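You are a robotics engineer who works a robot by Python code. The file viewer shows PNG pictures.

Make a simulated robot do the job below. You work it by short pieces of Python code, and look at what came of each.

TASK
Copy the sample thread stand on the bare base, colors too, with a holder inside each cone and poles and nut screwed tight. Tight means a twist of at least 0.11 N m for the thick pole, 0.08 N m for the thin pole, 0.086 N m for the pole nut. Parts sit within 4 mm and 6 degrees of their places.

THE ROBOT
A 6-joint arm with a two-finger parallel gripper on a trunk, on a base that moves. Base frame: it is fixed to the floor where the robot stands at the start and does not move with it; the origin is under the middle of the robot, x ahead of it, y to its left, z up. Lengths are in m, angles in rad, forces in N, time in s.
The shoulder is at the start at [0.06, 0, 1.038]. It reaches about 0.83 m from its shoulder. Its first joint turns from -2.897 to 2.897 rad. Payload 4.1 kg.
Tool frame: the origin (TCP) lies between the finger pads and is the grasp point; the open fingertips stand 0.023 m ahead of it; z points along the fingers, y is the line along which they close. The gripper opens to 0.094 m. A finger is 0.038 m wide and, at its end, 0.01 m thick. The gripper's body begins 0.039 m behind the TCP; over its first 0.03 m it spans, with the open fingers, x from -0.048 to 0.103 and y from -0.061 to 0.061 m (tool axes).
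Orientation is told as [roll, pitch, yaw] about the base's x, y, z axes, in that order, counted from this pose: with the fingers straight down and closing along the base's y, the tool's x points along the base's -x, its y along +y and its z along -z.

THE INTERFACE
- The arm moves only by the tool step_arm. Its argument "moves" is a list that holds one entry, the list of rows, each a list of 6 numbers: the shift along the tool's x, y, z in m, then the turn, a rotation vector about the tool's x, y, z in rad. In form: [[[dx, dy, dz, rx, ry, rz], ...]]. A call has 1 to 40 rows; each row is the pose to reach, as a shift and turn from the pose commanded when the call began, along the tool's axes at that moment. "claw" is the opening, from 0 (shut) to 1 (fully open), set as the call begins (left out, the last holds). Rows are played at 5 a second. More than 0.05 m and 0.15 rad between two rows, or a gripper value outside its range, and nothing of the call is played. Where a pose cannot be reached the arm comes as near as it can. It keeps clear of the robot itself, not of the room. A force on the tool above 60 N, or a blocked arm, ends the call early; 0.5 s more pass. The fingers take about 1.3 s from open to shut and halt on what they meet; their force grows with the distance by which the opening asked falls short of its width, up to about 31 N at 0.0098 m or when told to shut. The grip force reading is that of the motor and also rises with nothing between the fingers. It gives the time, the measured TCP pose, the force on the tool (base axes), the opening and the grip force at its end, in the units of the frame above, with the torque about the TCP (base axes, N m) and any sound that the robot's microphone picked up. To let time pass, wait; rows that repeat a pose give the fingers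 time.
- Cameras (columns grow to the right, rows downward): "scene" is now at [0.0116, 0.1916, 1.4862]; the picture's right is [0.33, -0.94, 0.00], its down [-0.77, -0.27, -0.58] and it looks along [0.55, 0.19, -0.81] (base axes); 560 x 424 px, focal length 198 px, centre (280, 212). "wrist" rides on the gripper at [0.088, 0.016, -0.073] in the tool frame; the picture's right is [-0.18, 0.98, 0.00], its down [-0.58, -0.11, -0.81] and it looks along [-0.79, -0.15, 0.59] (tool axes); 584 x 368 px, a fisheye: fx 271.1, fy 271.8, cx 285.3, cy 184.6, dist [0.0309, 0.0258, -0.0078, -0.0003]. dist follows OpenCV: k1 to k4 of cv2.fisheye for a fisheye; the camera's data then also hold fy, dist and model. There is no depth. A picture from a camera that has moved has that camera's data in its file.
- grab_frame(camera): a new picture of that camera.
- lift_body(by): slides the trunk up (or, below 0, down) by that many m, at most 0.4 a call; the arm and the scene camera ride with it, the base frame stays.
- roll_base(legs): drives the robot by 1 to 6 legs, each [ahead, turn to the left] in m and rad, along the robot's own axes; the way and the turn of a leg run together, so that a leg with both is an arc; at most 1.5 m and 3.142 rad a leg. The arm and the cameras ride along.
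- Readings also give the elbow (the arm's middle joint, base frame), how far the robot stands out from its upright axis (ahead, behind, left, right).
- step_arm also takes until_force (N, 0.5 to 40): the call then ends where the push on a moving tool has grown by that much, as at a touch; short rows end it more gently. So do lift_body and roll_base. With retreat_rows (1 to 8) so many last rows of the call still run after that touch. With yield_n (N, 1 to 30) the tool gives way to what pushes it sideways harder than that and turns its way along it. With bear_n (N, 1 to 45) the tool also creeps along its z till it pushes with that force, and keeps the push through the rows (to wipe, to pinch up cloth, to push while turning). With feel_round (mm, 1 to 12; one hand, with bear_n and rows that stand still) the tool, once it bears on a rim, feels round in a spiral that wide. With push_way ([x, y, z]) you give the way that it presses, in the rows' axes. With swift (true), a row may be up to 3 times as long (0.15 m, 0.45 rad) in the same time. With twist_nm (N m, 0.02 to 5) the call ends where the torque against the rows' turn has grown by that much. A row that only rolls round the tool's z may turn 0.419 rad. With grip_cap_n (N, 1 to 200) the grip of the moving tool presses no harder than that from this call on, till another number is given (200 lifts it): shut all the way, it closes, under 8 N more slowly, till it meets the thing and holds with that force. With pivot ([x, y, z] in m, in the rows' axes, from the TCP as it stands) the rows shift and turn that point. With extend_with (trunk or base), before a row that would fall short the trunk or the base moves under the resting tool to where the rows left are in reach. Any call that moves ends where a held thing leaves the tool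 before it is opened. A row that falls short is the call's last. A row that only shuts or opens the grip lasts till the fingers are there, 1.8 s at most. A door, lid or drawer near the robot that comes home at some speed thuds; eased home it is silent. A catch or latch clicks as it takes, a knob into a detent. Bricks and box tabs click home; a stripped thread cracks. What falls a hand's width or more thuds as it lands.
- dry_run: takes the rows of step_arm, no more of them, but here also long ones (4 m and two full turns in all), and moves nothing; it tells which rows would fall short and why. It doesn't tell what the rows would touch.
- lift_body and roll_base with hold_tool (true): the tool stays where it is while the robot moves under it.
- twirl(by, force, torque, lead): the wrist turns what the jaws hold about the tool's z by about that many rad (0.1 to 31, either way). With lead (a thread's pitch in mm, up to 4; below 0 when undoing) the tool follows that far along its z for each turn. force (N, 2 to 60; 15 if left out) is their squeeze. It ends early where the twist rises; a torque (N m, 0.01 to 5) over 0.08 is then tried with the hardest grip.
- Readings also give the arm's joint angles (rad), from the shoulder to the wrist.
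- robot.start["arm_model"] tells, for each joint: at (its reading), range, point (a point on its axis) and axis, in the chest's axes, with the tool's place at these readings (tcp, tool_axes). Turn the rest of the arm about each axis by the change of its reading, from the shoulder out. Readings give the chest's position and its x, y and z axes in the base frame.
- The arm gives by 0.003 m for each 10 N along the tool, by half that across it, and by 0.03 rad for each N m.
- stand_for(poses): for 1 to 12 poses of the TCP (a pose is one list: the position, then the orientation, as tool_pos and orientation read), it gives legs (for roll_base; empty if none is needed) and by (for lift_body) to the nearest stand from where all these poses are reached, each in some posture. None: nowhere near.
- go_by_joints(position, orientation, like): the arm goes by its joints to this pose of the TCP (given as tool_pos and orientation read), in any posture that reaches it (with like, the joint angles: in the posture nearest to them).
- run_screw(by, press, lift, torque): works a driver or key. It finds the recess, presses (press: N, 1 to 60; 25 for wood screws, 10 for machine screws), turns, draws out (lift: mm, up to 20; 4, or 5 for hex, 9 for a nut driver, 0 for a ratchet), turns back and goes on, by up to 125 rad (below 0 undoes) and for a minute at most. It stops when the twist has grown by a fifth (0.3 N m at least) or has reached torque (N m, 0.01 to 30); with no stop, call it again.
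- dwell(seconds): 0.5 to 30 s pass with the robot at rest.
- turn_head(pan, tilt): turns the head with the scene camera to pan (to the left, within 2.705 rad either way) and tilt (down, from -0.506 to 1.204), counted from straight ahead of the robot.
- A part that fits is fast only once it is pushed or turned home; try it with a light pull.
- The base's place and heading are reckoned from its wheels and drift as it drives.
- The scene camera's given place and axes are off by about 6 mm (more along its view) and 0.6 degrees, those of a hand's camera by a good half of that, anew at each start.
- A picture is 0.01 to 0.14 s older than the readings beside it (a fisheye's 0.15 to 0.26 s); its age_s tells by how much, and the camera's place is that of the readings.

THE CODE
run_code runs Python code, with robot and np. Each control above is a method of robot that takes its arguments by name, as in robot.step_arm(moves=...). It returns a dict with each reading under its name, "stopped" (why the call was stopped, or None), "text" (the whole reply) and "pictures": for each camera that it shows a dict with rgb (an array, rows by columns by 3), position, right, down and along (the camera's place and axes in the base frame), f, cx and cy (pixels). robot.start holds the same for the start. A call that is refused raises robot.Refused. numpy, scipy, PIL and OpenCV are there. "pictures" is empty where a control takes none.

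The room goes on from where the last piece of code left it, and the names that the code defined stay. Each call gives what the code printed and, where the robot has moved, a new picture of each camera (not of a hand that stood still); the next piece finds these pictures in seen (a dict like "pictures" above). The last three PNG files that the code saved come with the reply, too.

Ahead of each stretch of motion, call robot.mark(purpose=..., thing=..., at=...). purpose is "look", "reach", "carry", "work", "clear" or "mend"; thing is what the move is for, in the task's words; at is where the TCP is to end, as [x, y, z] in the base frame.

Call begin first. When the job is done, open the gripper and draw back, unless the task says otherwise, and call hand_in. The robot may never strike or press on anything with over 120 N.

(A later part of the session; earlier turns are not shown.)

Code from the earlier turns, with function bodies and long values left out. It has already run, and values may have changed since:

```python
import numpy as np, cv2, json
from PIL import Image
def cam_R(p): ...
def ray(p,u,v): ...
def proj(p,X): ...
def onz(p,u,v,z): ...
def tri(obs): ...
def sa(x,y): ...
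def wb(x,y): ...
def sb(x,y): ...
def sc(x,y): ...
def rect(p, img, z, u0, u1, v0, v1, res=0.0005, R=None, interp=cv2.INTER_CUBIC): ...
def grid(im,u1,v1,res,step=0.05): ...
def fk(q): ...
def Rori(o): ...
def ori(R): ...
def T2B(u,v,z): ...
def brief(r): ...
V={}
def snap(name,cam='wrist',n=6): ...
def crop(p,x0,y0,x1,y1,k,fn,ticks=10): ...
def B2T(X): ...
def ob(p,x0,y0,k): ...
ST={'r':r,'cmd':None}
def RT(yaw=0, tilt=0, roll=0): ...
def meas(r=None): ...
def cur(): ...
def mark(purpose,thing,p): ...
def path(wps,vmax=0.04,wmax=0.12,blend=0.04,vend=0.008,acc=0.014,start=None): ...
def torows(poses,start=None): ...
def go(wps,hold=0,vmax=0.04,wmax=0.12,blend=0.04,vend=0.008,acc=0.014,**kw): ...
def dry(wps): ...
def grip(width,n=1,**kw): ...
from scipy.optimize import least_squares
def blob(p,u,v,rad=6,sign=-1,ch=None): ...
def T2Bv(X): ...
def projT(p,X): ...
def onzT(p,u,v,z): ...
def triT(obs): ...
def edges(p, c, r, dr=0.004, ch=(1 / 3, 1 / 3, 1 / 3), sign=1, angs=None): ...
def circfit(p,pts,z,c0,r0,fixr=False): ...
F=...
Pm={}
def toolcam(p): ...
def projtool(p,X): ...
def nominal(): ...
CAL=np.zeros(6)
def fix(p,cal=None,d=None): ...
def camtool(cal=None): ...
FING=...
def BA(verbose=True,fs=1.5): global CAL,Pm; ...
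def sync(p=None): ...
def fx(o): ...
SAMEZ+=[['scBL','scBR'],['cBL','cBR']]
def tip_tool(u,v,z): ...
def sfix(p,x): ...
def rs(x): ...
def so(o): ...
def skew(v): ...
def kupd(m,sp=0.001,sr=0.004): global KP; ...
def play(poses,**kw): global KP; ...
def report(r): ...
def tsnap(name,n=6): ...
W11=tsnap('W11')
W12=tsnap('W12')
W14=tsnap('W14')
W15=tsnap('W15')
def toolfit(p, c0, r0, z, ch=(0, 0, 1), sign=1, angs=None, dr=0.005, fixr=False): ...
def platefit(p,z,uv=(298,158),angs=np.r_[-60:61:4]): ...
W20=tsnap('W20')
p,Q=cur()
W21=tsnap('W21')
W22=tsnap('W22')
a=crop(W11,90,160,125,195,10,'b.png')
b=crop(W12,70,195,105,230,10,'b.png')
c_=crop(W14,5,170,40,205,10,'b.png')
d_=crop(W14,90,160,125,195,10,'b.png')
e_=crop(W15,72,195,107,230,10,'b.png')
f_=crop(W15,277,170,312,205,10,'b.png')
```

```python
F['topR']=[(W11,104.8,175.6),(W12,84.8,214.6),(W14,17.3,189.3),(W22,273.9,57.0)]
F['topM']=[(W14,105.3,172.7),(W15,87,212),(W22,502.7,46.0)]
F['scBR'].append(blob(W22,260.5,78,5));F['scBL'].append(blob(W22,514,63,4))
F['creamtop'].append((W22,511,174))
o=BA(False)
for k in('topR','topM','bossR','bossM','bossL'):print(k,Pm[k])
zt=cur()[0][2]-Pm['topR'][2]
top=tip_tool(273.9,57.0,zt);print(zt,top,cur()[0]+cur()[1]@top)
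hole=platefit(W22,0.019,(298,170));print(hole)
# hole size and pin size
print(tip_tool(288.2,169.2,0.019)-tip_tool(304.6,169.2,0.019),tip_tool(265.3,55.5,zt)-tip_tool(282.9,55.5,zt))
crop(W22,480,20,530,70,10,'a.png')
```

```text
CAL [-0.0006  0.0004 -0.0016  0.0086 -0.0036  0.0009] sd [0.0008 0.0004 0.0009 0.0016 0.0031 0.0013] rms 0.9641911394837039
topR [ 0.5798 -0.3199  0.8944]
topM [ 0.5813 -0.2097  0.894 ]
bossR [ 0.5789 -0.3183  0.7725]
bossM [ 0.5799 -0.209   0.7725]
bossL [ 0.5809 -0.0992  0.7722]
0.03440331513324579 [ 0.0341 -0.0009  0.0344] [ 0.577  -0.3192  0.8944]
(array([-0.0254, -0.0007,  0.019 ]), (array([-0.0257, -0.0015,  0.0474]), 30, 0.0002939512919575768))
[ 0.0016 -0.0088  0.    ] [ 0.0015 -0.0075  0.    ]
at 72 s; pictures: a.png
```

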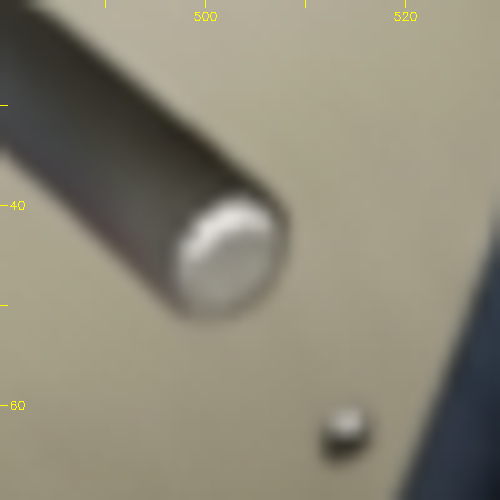

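```python
def BA(verbose=True,fs=1.5,sp=0.0008,sr=0.003,showD=False,pix=0.4):
    global CAL,Pm,DV
    names=[k for k in F if len(F[k])>1];views=[]
    for k in names:
        for o in F[k]:
            if not any(o[0] is v for v in views): views.append(o[0])
    vi=lambda p:[i for i,v in enumerate(views) if v is p][0]
    idx={k:[vi(o[0]) for o in F[k]] for k in names}
    X0=np.array([triT([(fix(o[0]),o[1],o[2]) for o in F[k]])[0] for k in names]);nv=len(views)
    byv=[[(j,o[1],o[2]) for j,k in enumerate(names) for o,i in zip(F[k],idx[k]) if i==v] for v in range(nv)]
    def res(x):
        cal=x[:6];D=x[6:6+6*nv].reshape(-1,6);X=x[6+6*nv:].reshape(-1,3);out=[cal[:3]/0.0035,cal[3:]/0.006,(D[:,:3]/sp).ravel(),(D[:,3:]/sr).ravel()]
        for i,v in enumerate(views):
            a=np.array(byv[i]);out.append(((projT(fix(v,cal,D[i]),X[a[:,0].astype(int)])-a[:,1:])/pix).ravel())
        ct=camtool(cal)
        out.append(((proj(ct,np.array([f[0] for f in FING]))-np.array([f[1] for f in FING]))/fs).ravel())
        for g in SAMEZ:
            z=np.array([X[names.index(k),2] for k in g if k in names])
            if len(z)>1: out.append((z-z.mean())/0.0004)
        return np.concatenate(out)
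    o=least_squares(res,np.r_[CAL,np.zeros(6*nv),X0.ravel()],loss='soft_l1',x_scale=0.001,max_nfev=40)
    CAL=o.x[:6];X=o.x[6+6*nv:].reshape(-1,3);D=o.x[6:6+6*nv].reshape(-1,6)
    cov=np.linalg.inv(o.jac.T@o.jac)
    print('CAL',CAL,'sd',np.sqrt(np.diag(cov))[:6],'rms',np.sqrt(np.mean(o.fun**2)))
    DV={}
    for i,v in enumerate(views):
        n=[k for k in V if V[k] is v][0];DV[n]=D[i]
        if showD: print(n,fix(v)['ctool'][0],'D mm',(D[i,:3]*1e3).round(1),'mrad',(D[i,3:]*1e3).round(1),len(byv[i]),'age',v['age_s'])
    for j,k in enumerate(names):
        Pm[k]=X[j]
        if verbose: print(k,X[j],np.array([np.linalg.norm(projT(fix(ob_[0],CAL,D[i]),X[j])-ob_[1:3]) for ob_,i in zip(F[k],idx[k])]).round(1))
    if verbose: print('fing',[(proj(camtool(),a)-b).round(1) for a,b in FING])
    return o
FING=[((np.sign(a[0])*0.018,a[1],a[2]),b) for a,b in FING]
F['topM'][-1]=(W22,502.3,46.2)
o=BA(showD=True)
```

```text
CAL [-0.0013  0.0003 -0.0013  0.0085 -0.0044  0.0012] sd [0.0008 0.0004 0.0009 0.002  0.0039 0.0018] rms 0.6470109104507654
W1 [ 0.6321 -0.0622  1.0323] D mm [ 0.2 -0.8  0. ] mrad [0.6 1.2 1. ] 20 age 0.219
W2 [0.7752 0.216  0.9536] D mm [-0.6 -0.6 -0.2] mrad [3.7 0.8 1. ] 14 age 0.21
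W4 [0.8922 0.3522 0.8727] D mm [ 0.2  0.3 -0.2] mrad [-1.  -0.8 -0.1] 6 age 0.233
W5 [ 0.5919 -0.1602  0.9396] D mm [-1.   2.1  0.7] mrad [-0.8 -0.3 -1.4] 15 age 0.224
W14 [ 0.5826 -0.0992  0.904 ] D mm [ 0.2 -0.3 -2.3] mrad [ 1.1 -0.7 -1.5] 10 age 0.235
W16 [0.7644 0.1568 0.7954] D mm [-1.4 -0.1 -1. ] mrad [ 2.1 -0.5 -1.3] 5 age 0.213
W3 [0.8846 0.3531 0.9309] D mm [-0.8  0.   0.7] mrad [ 1.2 -0.9 -1.5] 7 age 0.213
W10 [0.8919 0.2922 0.9315] D mm [ 2.8 -0.2  0.1] mrad [0.2 0.  0.4] 5 age 0.235
W13 [0.8929 0.2304 0.8764] D mm [0.3 1.4 0.3] mrad [-0.  -0.4 -0.1] 5 age 0.21
W6 [ 0.5852 -0.326   0.8992] D mm [ 1.  -0.  -0.1] mrad [-1.1 -0.1 -0.4] 5 age 0.211
W11 [ 0.5811 -0.2102  0.9041] D mm [0.  0.1 0.3] mrad [-0.4  0.7  1.2] 6 age 0.23
W12 [ 0.5832 -0.2083  0.8775] D mm [ 0.9 -0.4  0.5] mrad [-0.5  0.5  2.1] 4 age 0.227
W22 [ 0.61   -0.3191  0.9284] D mm [-3.3  0.2 -0.8] mrad [-1.6 -0.6  0.7] 5 age 0.234
W15 [ 0.5834 -0.0988  0.8797] D mm [0.2 0.  0.4] mrad [-0.6  0.6  0.3] 1 age 0.234
w2 [0.8046 0.1558 0.7535] [0.1 0.2 0.2 0.  0. ]
w1 [0.8106 0.3008 0.7535] [0.3 0.  0.2 0.2]
pin3top [0.8923 0.2315 0.8901] [0.5 1.  0.4 0.1 0.5 0.3]
pin2top [0.8917 0.2919 0.8902] [0.4 0.1 0.1 0.1 0.1]
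pin1top [0.8916 0.3522 0.8902] [0.1 0.8 0.2]
sock3 [0.8921 0.2314 0.7759] [0.6 0.2 0.6 0.4 0.2]
sock2 [0.8922 0.2915 0.776 ] [0.8 0.7 0.2 1.  0.3 0.3]
sock1 [0.8919 0.3518 0.7759] [0.6 0.4 0.7 0.5 0.4 0.1 0.2]
red4 [0.8465 0.018  0.757 ] [0.1 0.3 0.1 0.2 0.1]
red3 [0.7766 0.0134 0.7633] [0.1 0.  0.1 0.1 0. ]
red2 [0.6971 0.0085 0.7705] [0.1 0.  0.1 0.2 0.1]
trayBL [0.9305 0.4168 0.747 ] [0.4 0.6 0.1 0.2]
trayBR [ 0.9288 -0.0132  0.7468] [0.3 0.4]
bossR [ 0.5796 -0.3183  0.7722] [0.1 0.1 0.1]
scBL [ 0.679  -0.0596  0.7497] [0.1 0.1 0.4 0.1 0.1 0.2 0.5]
scBR [ 0.6757 -0.3605  0.7497] [0.1 0.1 0.1 0.  0.1]
cBL [ 0.6902 -0.045   0.7486] [0.1 0.1]
cBR [ 0.6881 -0.3728  0.7486] [0.3 0.2]
creamtop [ 0.7651 -0.0848  0.846 ] [0.1 0.1 0.5 0.7]
barhole [0.7366 0.0109 0.7648] [0.2 0.2 0.1 0.1 0.1]
bossM [ 0.5806 -0.2089  0.7722] [0.1 0.2 0.2]
bossL [ 0.5817 -0.0992  0.772 ] [0.2 0.4 0.1 0.1 0.3]
red1 [0.6272 0.0036 0.7773] [0.1 0.1 0.1]
topR [ 0.5803 -0.3198  0.8942] [0.  0.2 0.  0.2]
topM [ 0.582  -0.2098  0.8939] [0.1 0.1 0.1]
fing [array([-0.7, -0.3]), array([0.8, 0.4]), array([0.3, 0.8]), array([-0.1, -1. ]), array([-0.3, -0.2]), array([ 0.1, -0.4]), array([0.1, 1.4])]
at 72 s; pictures: none, as the robot has not moved
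```

```python
def settle(t=0.5):
    r=robot.dwell(seconds=t);ST['r']=r;report(r)
    if np.linalg.norm(r['ft_force'])<3: kupd(meas())
settle()
W23=tsnap('W23')
a=crop(W22,250,35,300,95,10,'a.png',5);b=crop(W23,250,35,300,95,10,'a.png',5);Image.fromarray(np.hstack([a,b])).save('a.png')
```

```text
t 72.6 p [ 0.6121 -0.3176  0.9287] rpy [-0.002  0.    -0.   ] F [-0.3 -0.  -0.5] Tq [ 0.01 -0.    0.03] open 0.09 ff 15.1 cz 1.0388
   > mean force: [0.34, -0.07, -0.56]
W23 camtool [ 0.6102 -0.3189  0.9284] cmd [ 0.6112 -0.3183  0.9287] [-0.0002 -0.0001 -0.    ]
at 73 s; pictures: scene, wrist, a.png
```

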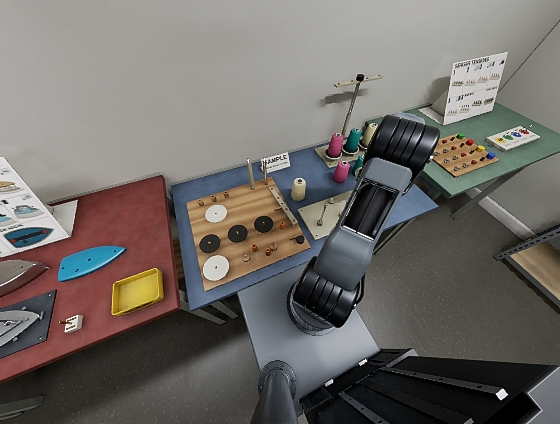

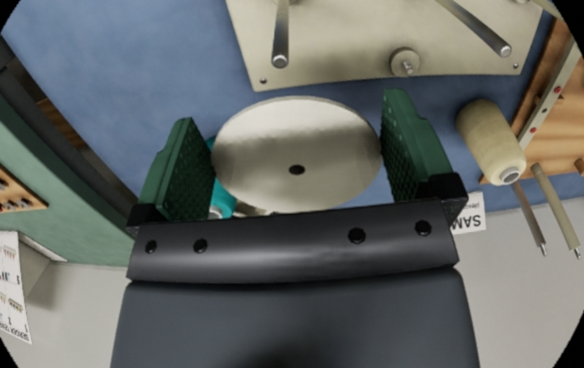

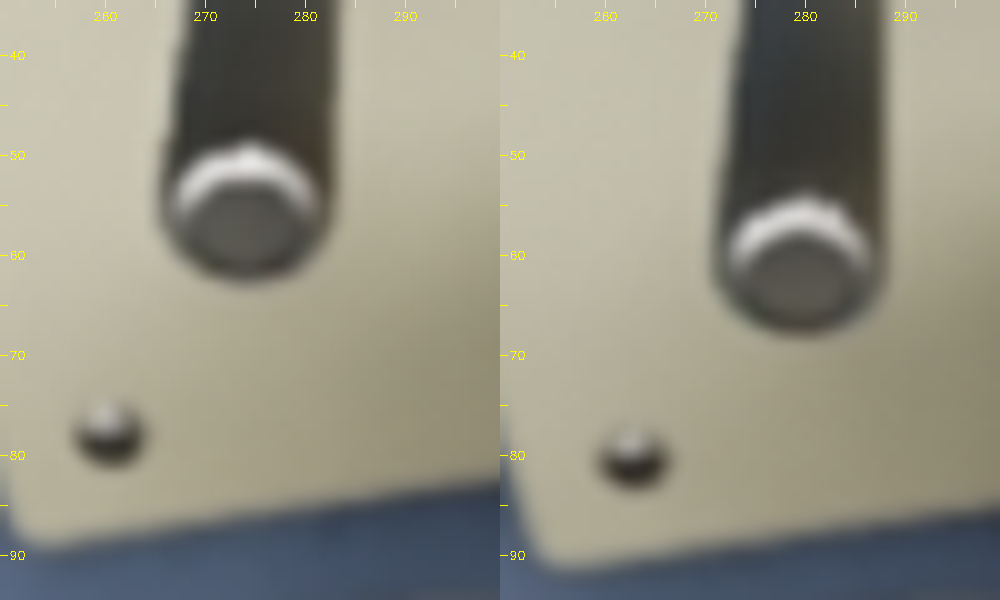

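```python
F['topR'][-1]=(W23,279.3,62.5);F['topM'][-1]=(W23,)+blob(W23,505.5,50,5,1)[1:]
F['scBR'][-1]=blob(W23,263,80.5,5);F['scBL'][-1]=blob(W23,516,65,4);F['creamtop'].pop()
crop(W23,480,25,530,75,8,'a.png');print(F['topM'][-1][1:])
F['topM'][-1]=(W23,F['topM'][-1][1]+0.2,F['topM'][-1][2]+1.2)
o=BA(False);print(DV['W23'],Pm['topR'],Pm['topM'])
zt=cur()[0][2]-Pm['topR'][2]
top=tip_tool(279.3,62.5,zt);print(zt,top,cur()[0]+cur()[1]@top)
hole=platefit(W23,0.019,(298,170));print(hole)
for z in(0.017,0.018,0.019,0.02):print(platefit(W20,z,(298,170)))
```

```text
(np.float64(504.6365205643951), np.float64(48.891420422867434))
CAL [-0.0013  0.0003 -0.0014  0.0088 -0.0038  0.001 ] sd [0.0007 0.0004 0.0009 0.002  0.0038 0.0017] rms 0.5923317760791239
[-0.0004 -0.0001 -0.0005  0.0007  0.0007  0.0016] [ 0.5801 -0.3185  0.8948] [ 0.581  -0.2087  0.8944]
0.033922822355663684 [0.0305 0.0009 0.0339] [ 0.5806 -0.3174  0.8948]
(array([-0.0259, -0.0007,  0.019 ]), (array([-0.0221, -0.001 ,  0.0442]), 31, 0.0002431985945915982))
(array([-0.0233, -0.0004,  0.017 ]), (array([-0.0235, -0.0006,  0.0459]), 31, 8.323391993168144e-05))
(array([-0.0245, -0.0005,  0.018 ]), (array([-0.0249, -0.0007,  0.0465]), 31, 8.52130228463227e-05))
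(array([-0.0257, -0.0007,  0.019 ]), (array([-0.0261, -0.0009,  0.047 ]), 31, 7.181290507661531e-05))
(array([-0.0269, -0.0009,  0.02  ]), (array([-0.0274, -0.0011,  0.0475]), 31, 6.85321397211544e-05))
at 73 s; pictures: a.png
```

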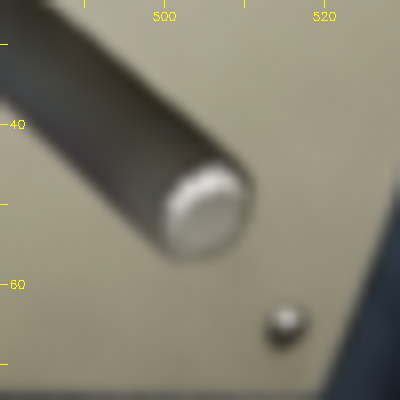

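```python
p,Q=cur();d=Q@(top-np.array([-0.026,-0.0007,0.019]));tgt=p+[d[0],d[1],0];print(tgt)
go([(tgt-[0,0,0.003],RT())],vmax=0.02,vend=0.004,acc=0.008)
mark('work','spool plate',tgt-[0,0,0.064])
go([(tgt-[0,0,0.018],RT())],vmax=0.003,vend=0.003,until_force=2.5)
W24=tsnap('W24');crop(W24,220,0,380,220,5,'a.png')
```

```text
[ 0.5546 -0.3167  0.9287]
t 74.0 p [ 0.5545 -0.3153  0.9265] rpy [-0.002 -0.001 -0.   ] F [-0.6 -0.   0. ] Tq [ 0.01 -0.   -0.03] open 0.09 ff 15.0 cz 1.0388
t 75.7 p [ 0.5551 -0.3166  0.9127] rpy [-0.002  0.    -0.   ] F [ 0.4 -0.  -1. ] Tq [-0.    0.02 -0.02] open 0.09 ff 15.0 cz 1.0388
W24 camtool [ 0.5543 -0.3162  0.9119] cmd [ 0.5547 -0.3166  0.9113] [-0.0003 -0.      0.0001]
at 76 s; pictures: scene, wrist, a.png
```

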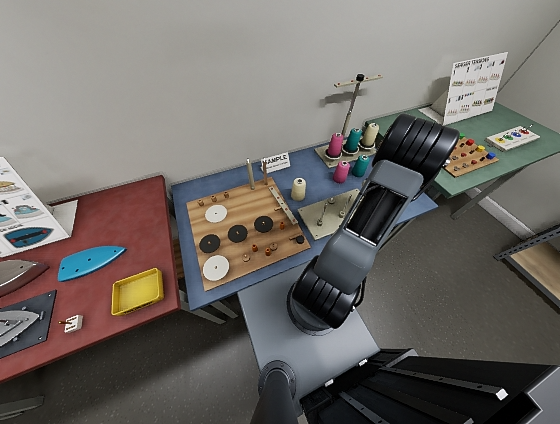

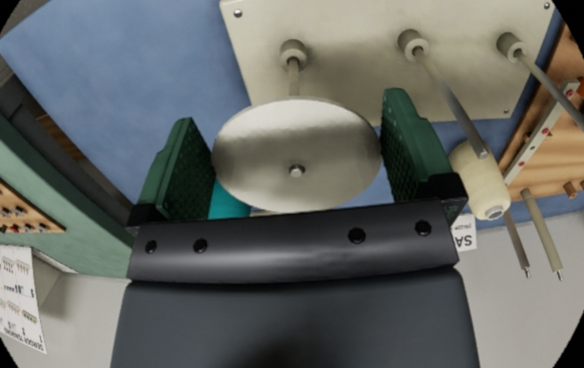

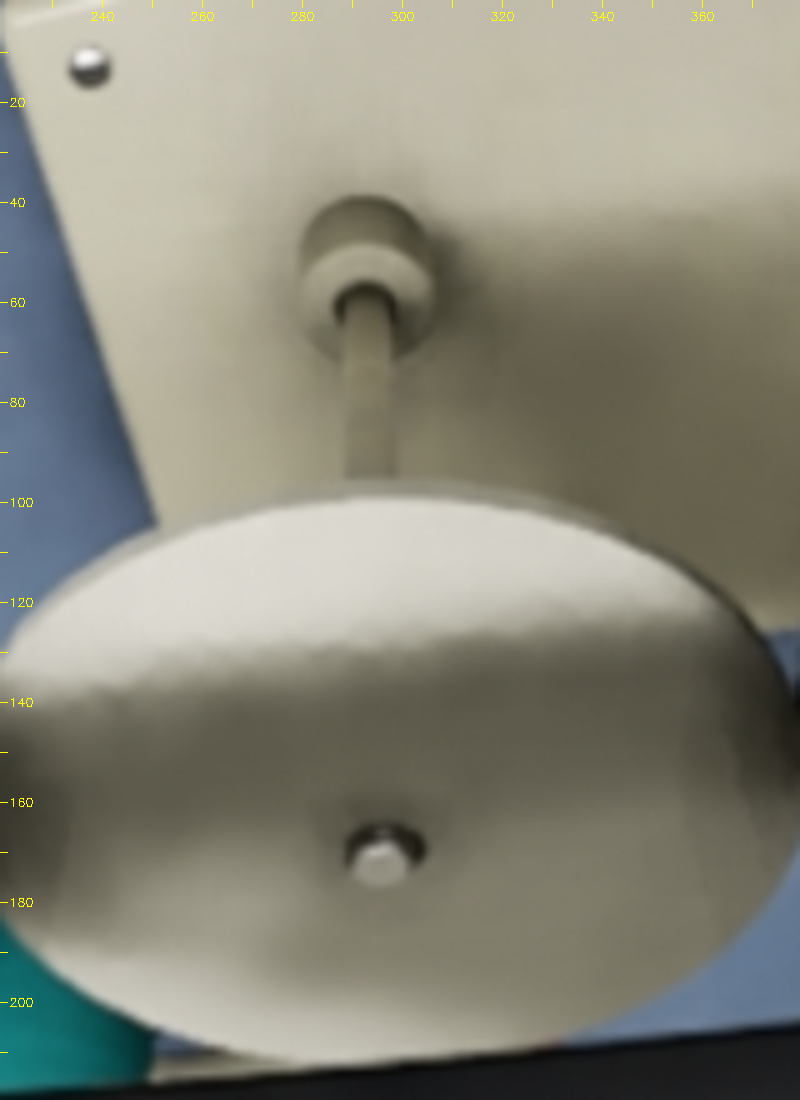

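```python
p,Q=cur()
go([([p[0],p[1]-0.0005,0.862],RT())],vmax=0.012,vend=0.004,acc=0.006)
mark('clear','spool plate',[p[0],p[1],0.94])
grip(0.094,n=2)
W25=tsnap('W25')
```

```text
t 77.3 p [ 0.5561 -0.3171  0.8615] rpy [-0.002  0.    -0.   ] F [-0.1  0.4 -0.3] Tq [-0.02  0.04 -0.01] open 0.09 ff 14.4 cz 1.0388
t 78.3 p [ 0.5561 -0.3171  0.8615] rpy [-0.002 -0.001 -0.   ] F [ 0.4 -0.5  0.2] Tq [ 0.    0.   -0.01] open 0.0941 ff 0.0 cz 1.0388
   > mean force: [0.01, -0.19, 0.04]
W25 camtool [ 0.5562 -0.3167  0.8611] cmd [ 0.5554 -0.317   0.8617] [-0.0003 -0.0002  0.0001]
at 78 s; pictures: scene, wrist
```

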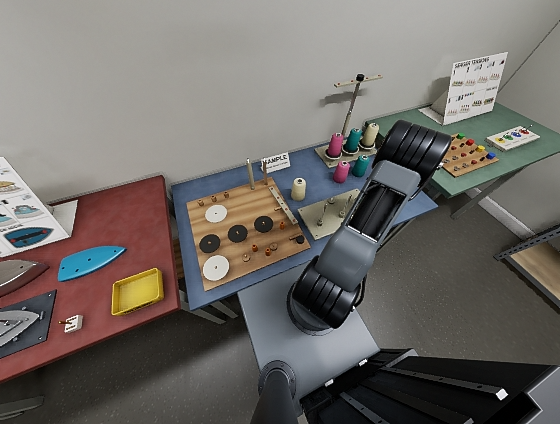

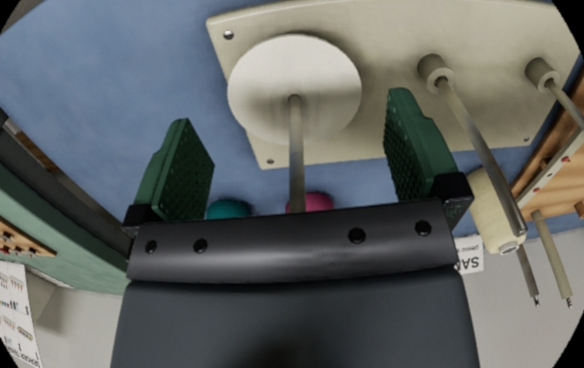

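```python
for z in(0.082,0.084,0.086):
    print(z,toolfit(W25,(-0.025,-0.001),0.047,z,angs=np.r_[-130:131:5]))
mark('reach','spool plate',(0.785,0.3005,0.773))
p,Q=cur()
go([([p[0],p[1],0.96],RT()),((0.70,0.12,0.95),RT()),((0.778,0.3003,0.86),RT()),((0.778,0.3003,0.786),RT())],blend=0.035,vend=0.004)
settle()
W26=tsnap('W26');print(platefit(W26,0.0315,(298,160)))
```

```text
0.082 (array([-0.0244, -0.0008,  0.0472]), 52, 9.974624259706522e-05)
0.084 (array([-0.0259, -0.001 ,  0.0478]), 53, 9.618086217552668e-05)
0.086 (array([-0.0273, -0.0012,  0.0484]), 53, 0.0001047699153007009)
t 83.5 p [0.7781 0.2993 0.7861] rpy [-0.002  0.    -0.   ] F [ 0.7 -0.7  0.5] Tq [-0.01  0.01 -0.04] open 0.0941 ff 0.1 cz 1.0388
t 84.0 p [0.778  0.2991 0.7863] rpy [-0.002  0.    -0.   ] F [-0.4  0.8  0. ] Tq [-0.02 -0.03 -0.01] open 0.0941 ff 0.1 cz 1.0388
   > mean force: [0.21, -0.05, -0.25]
W26 camtool [0.7784 0.298  0.7865] cmd [0.7782 0.299  0.7862] [-0.0003 -0.     -0.    ]
(array([-0.03  ,  0.0017,  0.0315]), (array([-0.0307,  0.0013,  0.0473]), 31, 0.00015416097419969355))
at 84 s; pictures: scene, wrist
```

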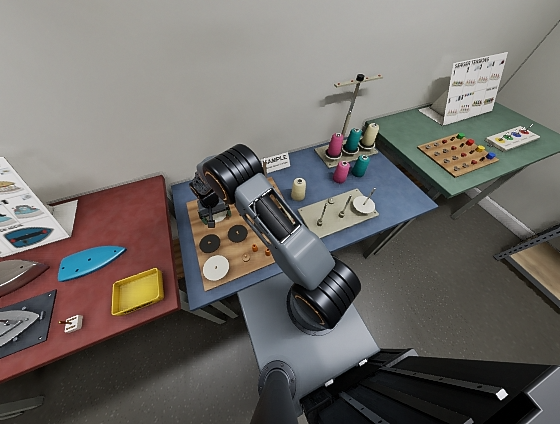

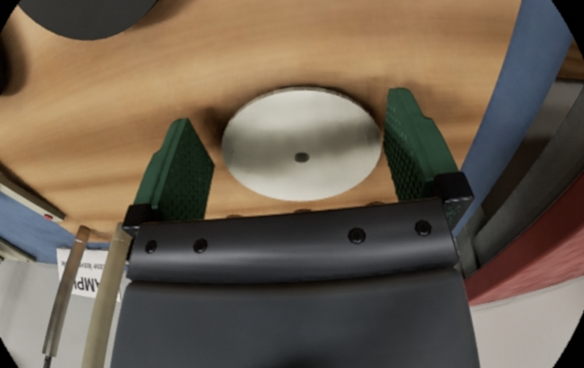

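```python
p,Q=cur();a=p+[-0.002,0.002,0]
r=go([(a-[0,0,0.004],RT()),(a-[0,0,0.013],RT()),(a+[0.0065,0,-0.013],RT())],vmax=0.004,vend=0.003,blend=0.002,until_force=4)
if r['stopped'] is None:
    grip(0.085,n=2)
W27=tsnap('W27')
for z in(0.017,0.018,0.019):print(platefit(W27,z,(298,170)))
crop(W27,150,50,450,240,4,'a.png')
```

```text
t 85.6 p [0.783  0.3022 0.7752] rpy [-0.002  0.    -0.   ] F [-0.1  0.4  0.2] Tq [-0.01 -0.02 -0.03] open 0.0941 ff 0.1 cz 1.0388
t 86.6 p [0.783  0.3025 0.7752] rpy [-0.002  0.    -0.   ] F [ 0.6  0.6 -0.2] Tq [-0.02 -0.04 -0.02] open 0.089 ff 12.2 cz 1.0388
   > mean force: [-0.02, 0.07, -0.2]
W27 camtool [0.7832 0.3029 0.7738] cmd [0.7829 0.3018 0.774 ] [-0.0002 -0.      0.    ]
(array([-0.0232, -0.0002,  0.017 ]), (array([-0.0238, -0.0006,  0.0464]), 31, 0.00012585279232577712))
(array([-0.0244, -0.0004,  0.018 ]), (array([-0.025 , -0.0008,  0.0468]), 31, 0.00012913310693146718))
(array([-0.0256, -0.0006,  0.019 ]), (array([-0.0262, -0.001 ,  0.0474]), 31, 0.00011344675590654885))
at 87 s; pictures: scene, wrist, a.png
```

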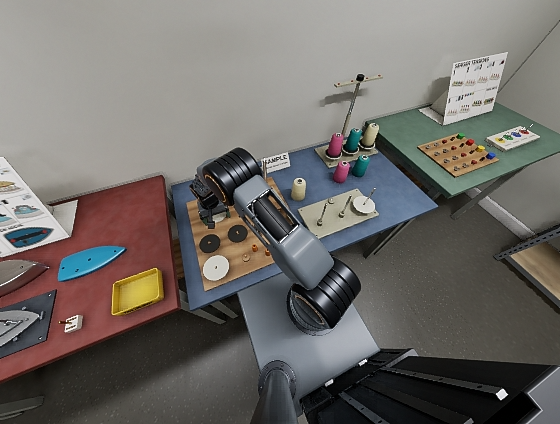

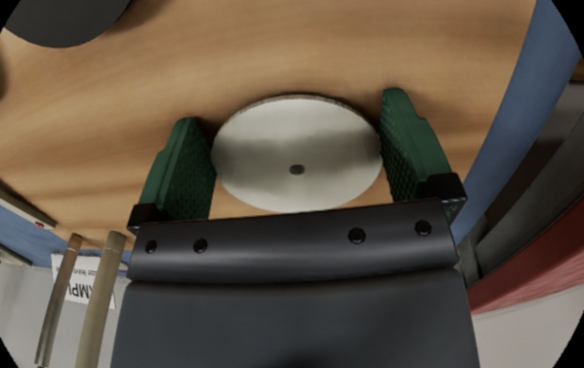

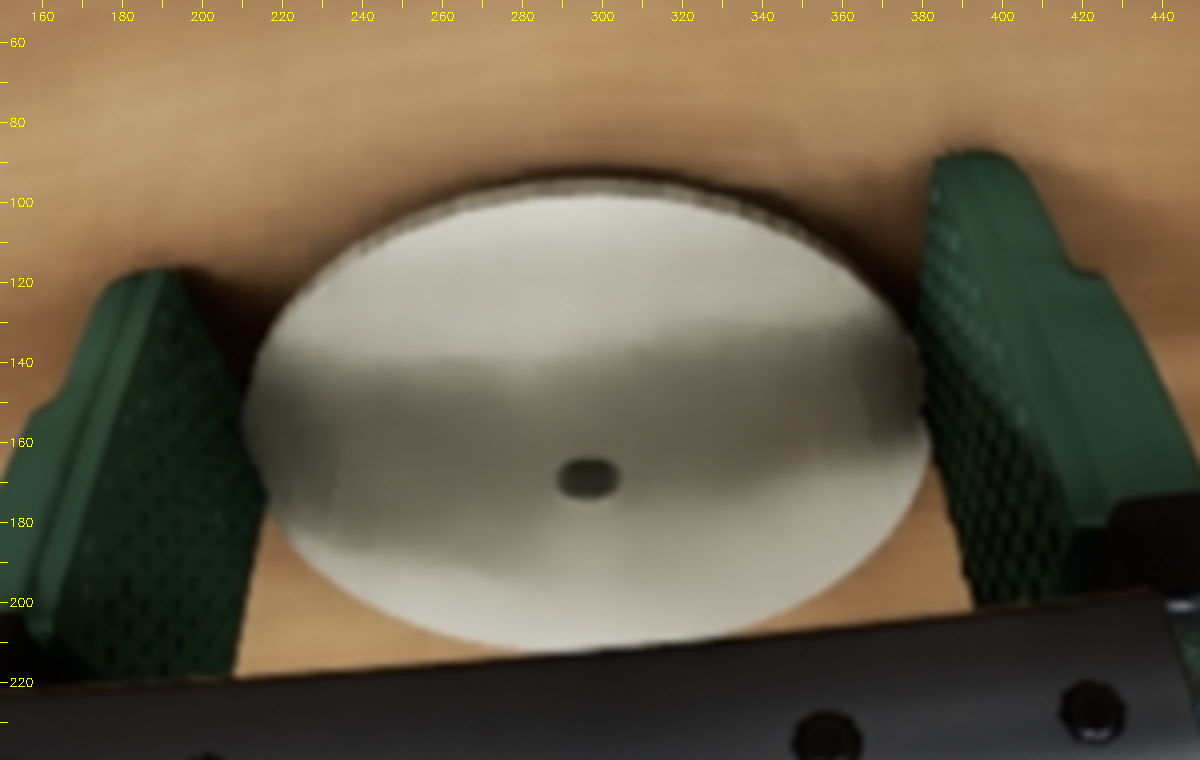

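```python
mark('carry','spool plate',(0.5555,-0.208,0.862))
p,Q=cur()
go([(p+[0,0,0.05],RT()),((0.75,0.22,0.92),RT()),((0.66,-0.05,0.95),RT()),((0.635,-0.19,0.94),RT()),((0.608,-0.208,0.929),RT())],blend=0.05,acc=0.006,vend=0.004)
settle()
W28=tsnap('W28');print(platefit(W28,0.0184,(298,170))[0])
def pinview(p,k,fn='a.png'):
    uv=projT(fix(p),Pm[k]);x,y=int(uv[0]),int(uv[1]);print(k,'expected',uv);crop(p,x-25,max(0,y-25),x+25,y+25,12,fn,5);return uv
pinview(W28,'topM')
```

```text
t 91.5 p [ 0.6064 -0.2087  0.9296] rpy [-0.002  0.    -0.   ] F [-0.9  0.2 -1.3] Tq [ 0.02  0.03 -0.01] open 0.089 ff 11.8 cz 1.0388
t 92.0 p [ 0.6069 -0.2085  0.9298] rpy [-0.002  0.    -0.   ] F [ 0.2 -0.1 -0.3] Tq [0.   0.01 0.02] open 0.089 ff 12.0 cz 1.0388
   > mean force: [-0.13, 0.01, -0.28]
W28 camtool [ 0.609  -0.2094  0.9283] cmd [ 0.6075 -0.2087  0.9292] [-0.0003 -0.      0.    ]
[-0.025  -0.0004  0.0184]
topM expected [280.4074  67.4473]
at 92 s; pictures: scene, wrist, a.png
```

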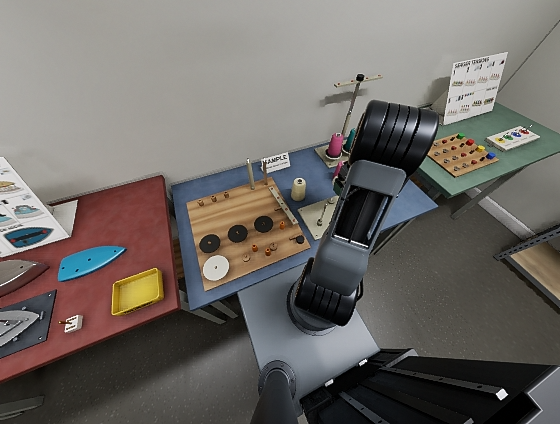

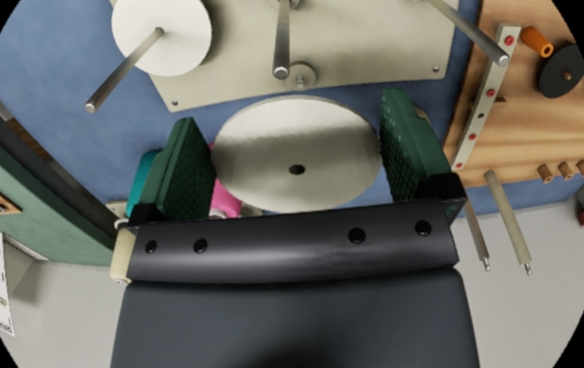

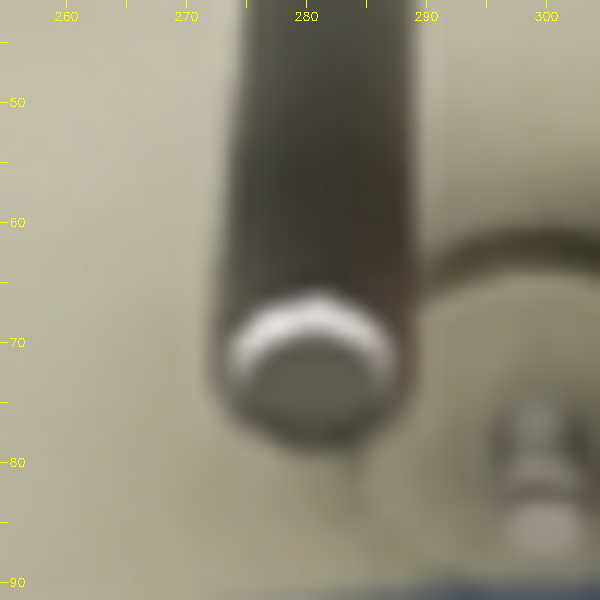

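```python
ZP=0.8947
def thread(uv,hole,dz_show=0.004):
    p,Q=cur();top=tip_tool(uv[0],uv[1],p[2]-ZP);d=Q@(top-np.array(hole));tgt=p+[d[0],d[1],0];print('top',top,p+Q@top,'tgt',tgt)
    zs=ZP+hole[2]-dz_show
    go([(tgt-[0,0,0.003],RT())],vmax=0.02,vend=0.004,acc=0.008)
    return go([([tgt[0],tgt[1],zs],RT())],vmax=0.003,vend=0.003,until_force=2.5)
thread((280.6,73.8),(-0.0252,-0.0005,0.0184))
W29=tsnap('W29');crop(W29,220,0,380,220,4,'a.png')
```

```text
top [0.0244 0.0003 0.0345] [ 0.5832 -0.2085  0.8947] tgt [ 0.558  -0.208   0.9292]
t 93.3 p [ 0.5584 -0.2075  0.9249] rpy [-0.002  0.    -0.   ] F [ 0.3 -0.2 -1.2] Tq [-0.01  0.07 -0.02] open 0.089 ff 12.2 cz 1.0388
t 94.4 p [ 0.559  -0.207   0.9238] rpy [-0.002  0.    -0.   ] F [-0.3 -0.1 -0.1] Tq [ 0.01  0.03 -0.02] open 0.089 ff 12.4 cz 1.0388
   > stopped in row 3: the force on the tool changed by as much as was asked; the commanded pose now lies on the row's line, as far along as the tool got
W29 camtool [ 0.5593 -0.206   0.9231] cmd [ 0.5584 -0.2075  0.9234] [-0.0001 -0.      0.    ]
at 94 s; pictures: scene, wrist, a.png
```

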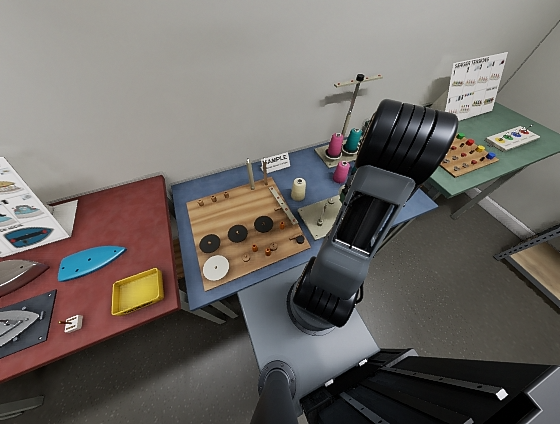

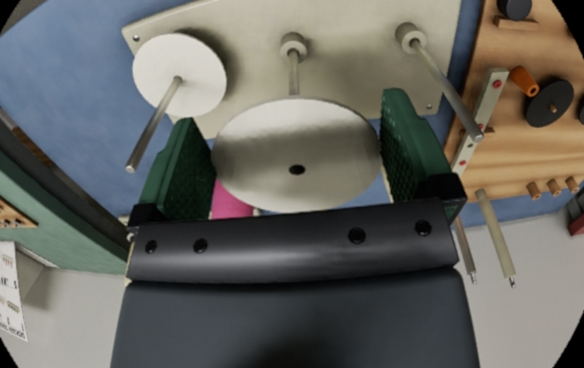

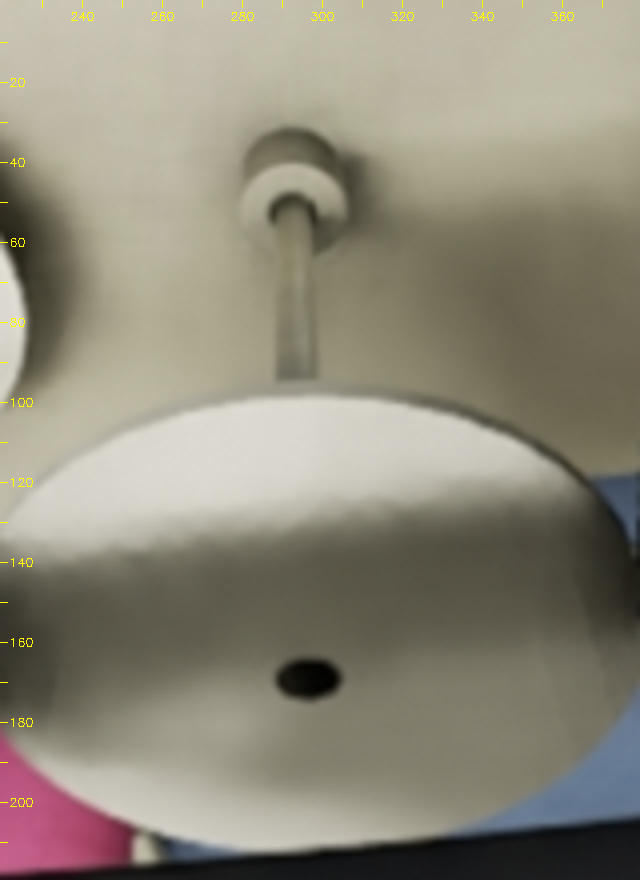

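```python
print('W24 boss',tip_tool(292.7,61.2,0.9113+0.001-0.7722),'W29 boss',tip_tool(292.7,52.8,0.9234-0.7722))
print('W28 bossM',projT(fix(W28),Pm['bossM']),'scBR',projT(fix(W28),Pm['scBR']),blob(W28,175,103,4)[1:],'scBL',projT(fix(W28),Pm['scBL']),blob(W28,436,69,4)[1:])
a=crop(W24,270,35,320,105,10,'a.png',5);b=crop(W29,270,35,320,105,10,'a.png',5);Image.fromarray(np.hstack([a,b])).save('a.png')
```

```text
W24 boss [-0.0263 -0.0012  0.1401] W29 boss [-0.0236 -0.0006  0.1512]
W28 bossM [284.178   -4.9752] scBR [174.2491 101.0881] (np.float64(174.63389288569147), np.float64(103.11331886871457)) scBL [435.5809  68.1622] (np.float64(435.11295071948445), np.float64(70.11133951886215))
at 94 s; pictures: a.png
```

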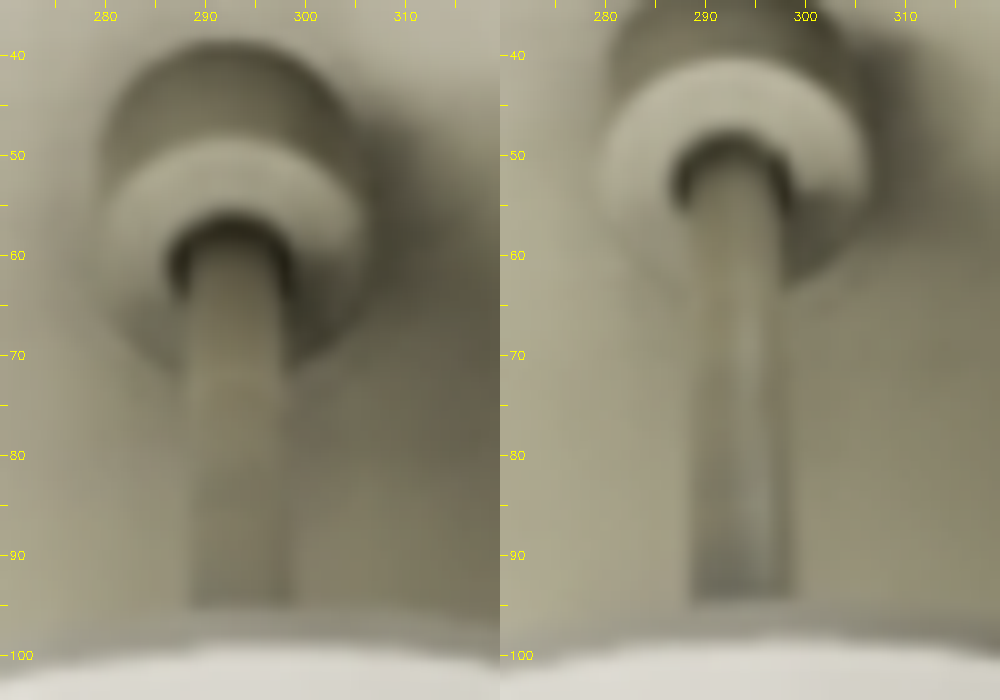

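```python
p,Q=cur()
r=go([([p[0]-0.0004,p[1],ZP+0.0144],RT())],vmax=0.003,vend=0.003,until_force=4)
W30=tsnap('W30');crop(W30,220,0,380,220,4,'a.png')
```

```text
t 95.3 p [ 0.5589 -0.2071  0.9238] rpy [-0.002  0.    -0.   ] F [ 0.8 -0.1  1.7] Tq [-0.01 -0.01  0.  ] open 0.089 ff 12.7 cz 1.0388
   > stopped in row 2: the force on the tool changed by as much as was asked; the commanded pose now lies on the row's line, as far along as the tool got
W30 camtool [ 0.5591 -0.2061  0.923 ] cmd [ 0.5585 -0.2072  0.9233] [-0.0002 -0.      0.0001]
at 95 s; pictures: scene, wrist, a.png
```

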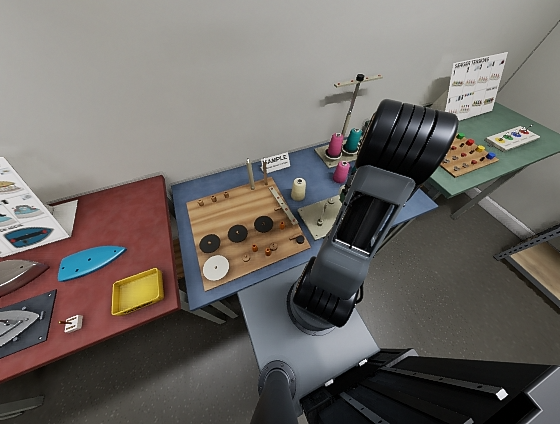

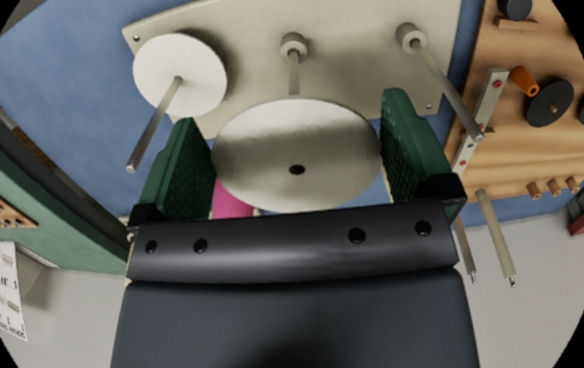

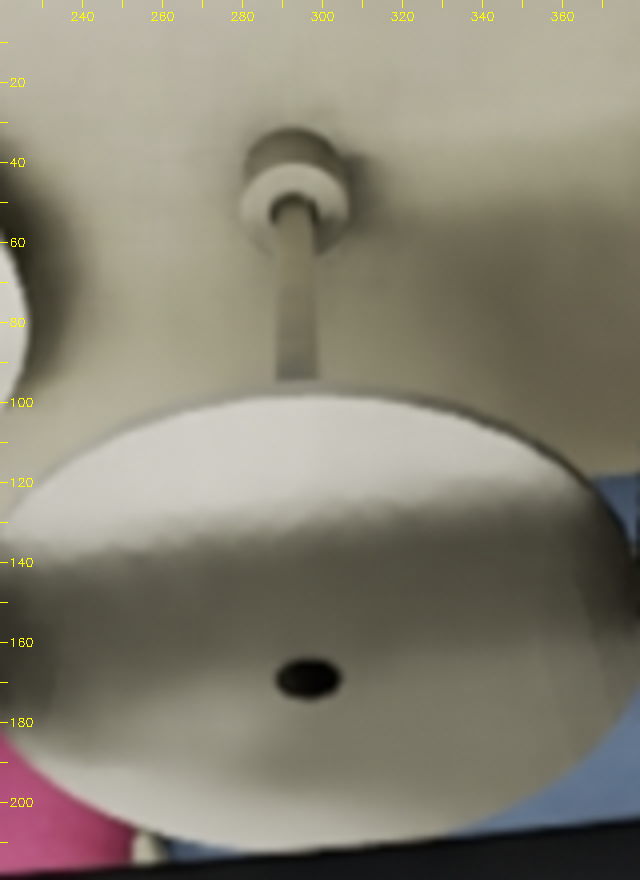

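```python
def tiles(lst,fn='a.png',half=12,k=10,ncol=5):
    ims=[]
    for name,p,uv in lst:
        x,y=int(round(uv[0])),int(round(uv[1]));im=cv2.copyMakeBorder(p['rgb'],60,60,60,60,cv2.BORDER_CONSTANT)
        x=min(max(x,-40),623);y=min(max(y,-40),407)
        t=cv2.resize(im[y-half+60:y+half+61,x-half+60:x+half+61],None,fx=k,fy=k,interpolation=cv2.INTER_CUBIC)
        cx,cy=int((uv[0]-x+half+.5)*k),int((uv[1]-y+half+.5)*k)
        cv2.drawMarker(t,(cx,cy),(0,255,0),cv2.MARKER_CROSS,12,1);cv2.putText(t,'%s %.1f %.1f'%(name,uv[0],uv[1]),(2,12),0,0.42,(255,255,0),1);ims.append(t)
    while len(ims)%ncol: ims.append(np.zeros_like(ims[0]))
    Image.fromarray(np.vstack([np.hstack(ims[i:i+ncol]) for i in range(0,len(ims),ncol)])).save(fn)
L=[]
for n in('W28','W30'):
    for k in('topR','scBL','scBR','red1','red2','red3','bossM','bossL'):
        L.append((n+k,V[n],projT(fix(V[n]),Pm[k])))
L+=[('W28 topL',W28,(504,61)),('W30 topL',W30,(479,137)),('W28 topM',W28,(280.6,73.8)),('W15 topL',W15,(293.8,191.8))]
tiles(L)
```

```text
at 95 s; pictures: a.png
```

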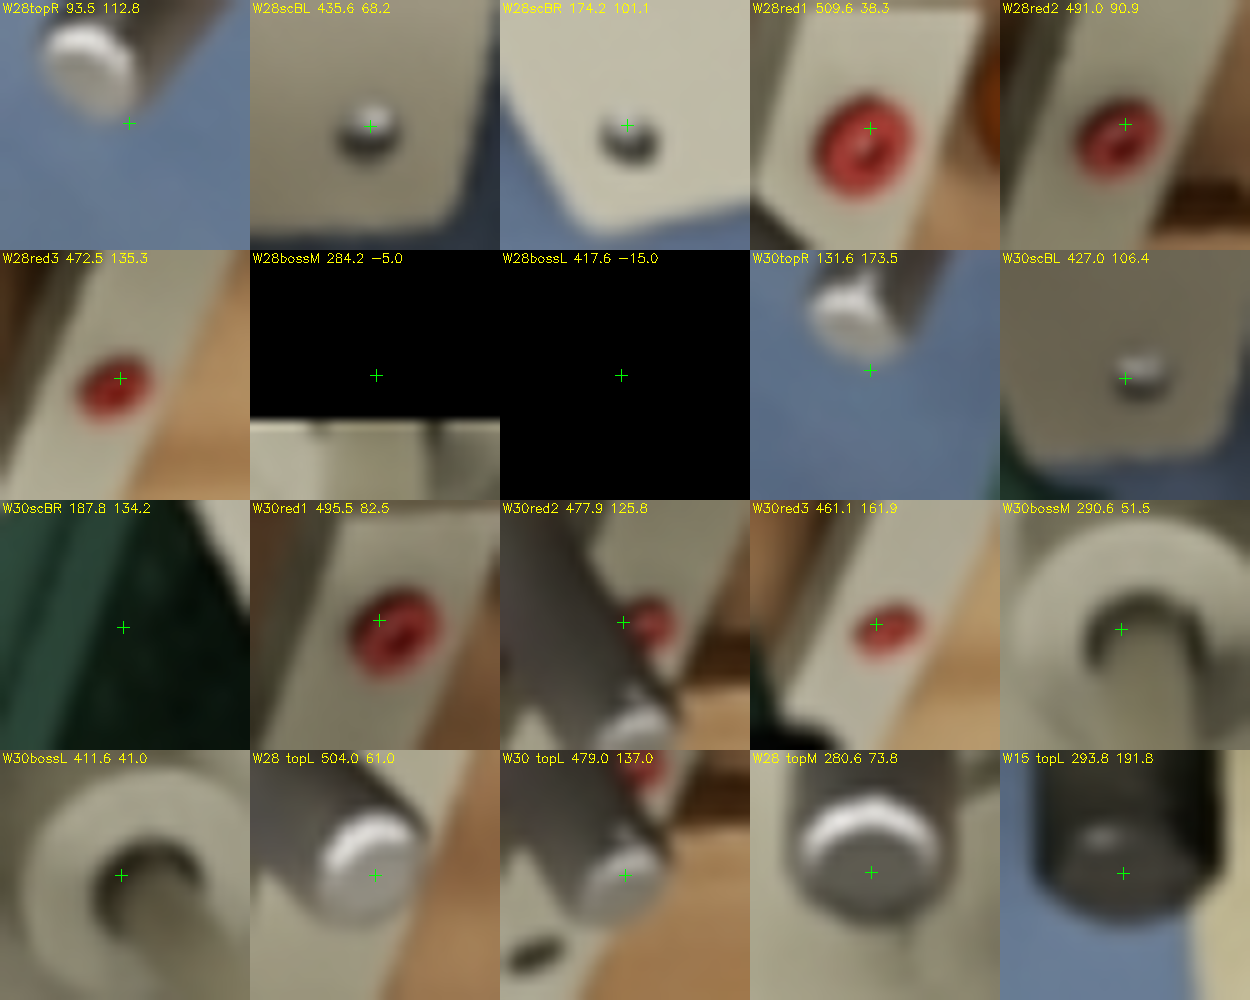

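```python
R_=(1,-1,0)
for k,ob_ in {'scBL':blob(W28,435.3,69.5,4),'scBR':blob(W28,174.6,102.6,4),'red1':blob(W28,509,40,7,1,R_),'red2':blob(W28,490.3,92.4,6,1,R_),'red3':blob(W28,471.8,136.3,5,1,R_),'topM':(W28,280.6,73.8)}.items():F[k].append(ob_)
for k,ob_ in {'scBL':blob(W30,428.5,107,4),'red1':blob(W30,497,84,6,1,R_),'red3':blob(W30,462,162.7,5,1,R_),'bossM':(W30,292.7,52.9),'bossL':(W30,414.4,42.8)}.items():F[k].append(ob_)
F['topL']=[(W15,293.8,192),(W28,503.6,62),(W30,478.8,138.5)];F['topR2']=[(W28,89.6,108.6),(W30,130,169.8)]
o=BA(False)
def dfix(n): return fix(V[n],CAL,DV[n])
def intool(n,X):
    c=dfix(n);x=cam_R(c)@(T2Bv(X)-c['position']);ct=camtool();return cam_R(ct).T@x+ct['position']
for k in('topM','topL','topR2','bossM'): print(k,Pm[k],intool('W30',Pm[k]))
print(DV['W28'],DV['W30'])
X=onzT(dfix('W28'),280.6,73.8,Pm['topM'][2]);print(X,intool('W30',X))
# pin centre line in W30
g=W30['rgb'].astype(float).mean(2)
for row in(70,76,82,88,93):
    pr=g[row,282:305];d=np.gradient(pr);print(row,pr.round(0))
```

```text
CAL [-0.0014  0.0003 -0.0014  0.0089 -0.0031  0.001 ] sd [0.0007 0.0004 0.0009 0.0019 0.0036 0.0016] rms 0.6054191406793278
topM [ 0.5815 -0.2087  0.8948] [-0.0233 -0.0012  0.0273]
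topL [ 0.5837 -0.0972  0.8933] [-0.0255  0.1104  0.0281]
topR2 [ 0.5736 -0.3164  0.8958] [-0.0153 -0.1088  0.0269]
bossM [ 0.5808 -0.2087  0.7729] [-0.0226 -0.0004  0.1491]
[ 0.002   0.0003  0.0007 -0.0009  0.0002  0.0007] [ 0.0008 -0.0011  0.001   0.0023  0.0003  0.0008]
[ 0.5816 -0.2087  0.8948] [-0.0234 -0.0012  0.0273]
70 [139. 137. 135. 133. 132. 131. 129. 127. 123. 119. 118. 116. 115. 114. 112. 110. 111. 113. 113. 112. 112. 114. 114.]
76 [142. 140. 138. 137. 136. 135. 131. 123. 117. 115. 113. 112. 110. 110. 108. 106. 108. 115. 118. 118. 117. 118. 119.]
82 [143. 141. 141. 140. 140. 139. 133. 120. 112. 109. 108. 107. 105. 105. 104. 102. 105. 116. 124. 124. 125. 125. 125.]
88 [145. 145. 144. 143. 143. 142. 134. 117. 110. 108. 106. 104. 102. 102. 101.  99. 103. 115. 126. 130. 129. 129. 129.]
93 [146. 145. 144. 143. 143. 142. 131. 109.  98.  97.  96.  94.  95.  95.  96.  97. 102. 113. 125. 131. 132. 133. 133.]
at 95 s; pictures: none, as the robot has not moved
```

```python
mark('mend','spool plate',(0.5565,-0.208,0.862))
p,Q=cur()
go([(p+[0,0,0.002],RT()),(p+[-0.0019,-0.0007,0.002],RT())],vmax=0.002,vend=0.002,blend=0.0005)
settle()
W31=tsnap('W31')
def track(pa,pb,uv,half=9,srch=8):
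    # sub-pixel shift of a patch from picture pa to pb
    ga=pa['rgb'].astype(np.float32);gb=pb['rgb'].astype(np.float32);k=8
    def up(g,c,hh): 
        xs=(np.arange(-hh*k,hh*k+1)/k+c[0]).astype(np.float32);ys=(np.arange(-hh*k,hh*k+1)/k+c[1]).astype(np.float32);X,Y=np.meshgrid(xs,ys);return cv2.remap(g,X,Y,cv2.INTER_CUBIC)
    m=cv2.matchTemplate(up(gb,uv,half+srch),up(ga,uv,half),cv2.TM_CCOEFF_NORMED);j,i=np.unravel_index(m.argmax(),m.shape)
    return np.array([uv[0]+i/k-srch,uv[1]+j/k-srch]),float(m.max())
for k,uv,z in(('bossM',(292.7,52.9),0.1491),('topL',(478.8,138.5),0.0281),('topR2',(130,169.8),0.0269)):
    u2,sc_=track(W30,W31,uv);print(k,u2,sc_,tip_tool(*u2,z+0.002)-tip_tool(*uv,z))
```

```text
t 96.4 p [ 0.556  -0.2075  0.9246] rpy [-0.002  0.    -0.   ] F [-0.4  0.1 -1.4] Tq [ 0.01 -0.    0.  ] open 0.089 ff 12.2 cz 1.0388
t 96.9 p [ 0.5563 -0.2074  0.9246] rpy [-0.002  0.    -0.   ] F [-1.  -0.4  0. ] Tq [0.01 0.01 0.  ] open 0.089 ff 12.1 cz 1.0388
   > mean force: [0.09, 0.23, -0.16]
W31 camtool [ 0.5576 -0.2089  0.9244] cmd [ 0.5566 -0.2079  0.9248] [-0.0002  0.      0.0001]
bossM [293.575  54.4  ] 0.9876949191093445 [-0.0026  0.0004  0.002 ]
topL [477.675 139.5  ] 0.9663937091827393 [-0.003   0.0013  0.002 ]
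topR2 [132.625 170.8  ] 0.982796847820282 [-0.0034 -0.0011  0.002 ]
at 97 s; pictures: scene, wrist
```

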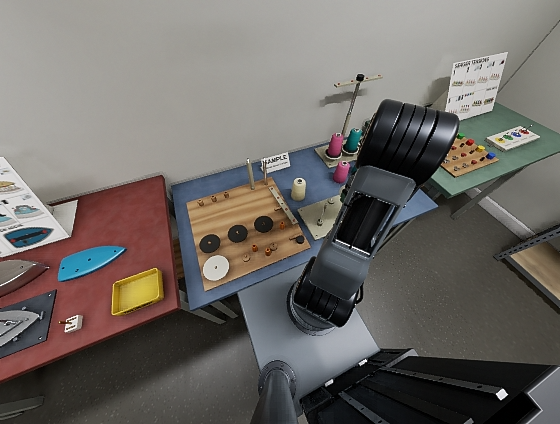

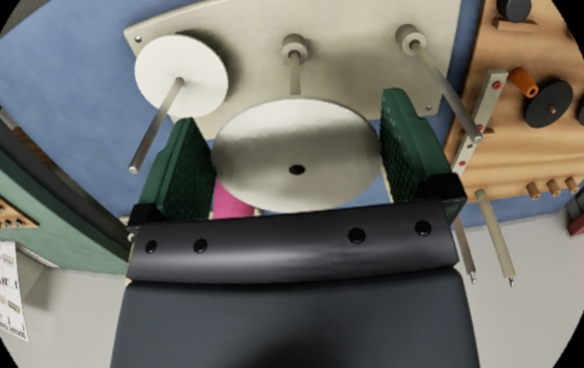

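```python
mark('work','spool plate',(0.5565,-0.208,0.862))
p,Q=cur()
r=go([([p[0],p[1],ZP+0.0144],RT())],vmax=0.003,vend=0.003,until_force=3)
W32=tsnap('W32');crop(W32,220,0,380,220,4,'a.png')
```

```text
t 98.5 p [ 0.5569 -0.2083  0.9082] rpy [-0.002  0.    -0.   ] F [ 0.1 -0.1  0.4] Tq [-0.03  0.03  0.03] open 0.089 ff 12.0 cz 1.0388
W32 camtool [ 0.5574 -0.2076  0.9076] cmd [ 0.5568 -0.2079  0.9087] [-0.0002  0.      0.0001]
at 98 s; pictures: scene, wrist, a.png
```

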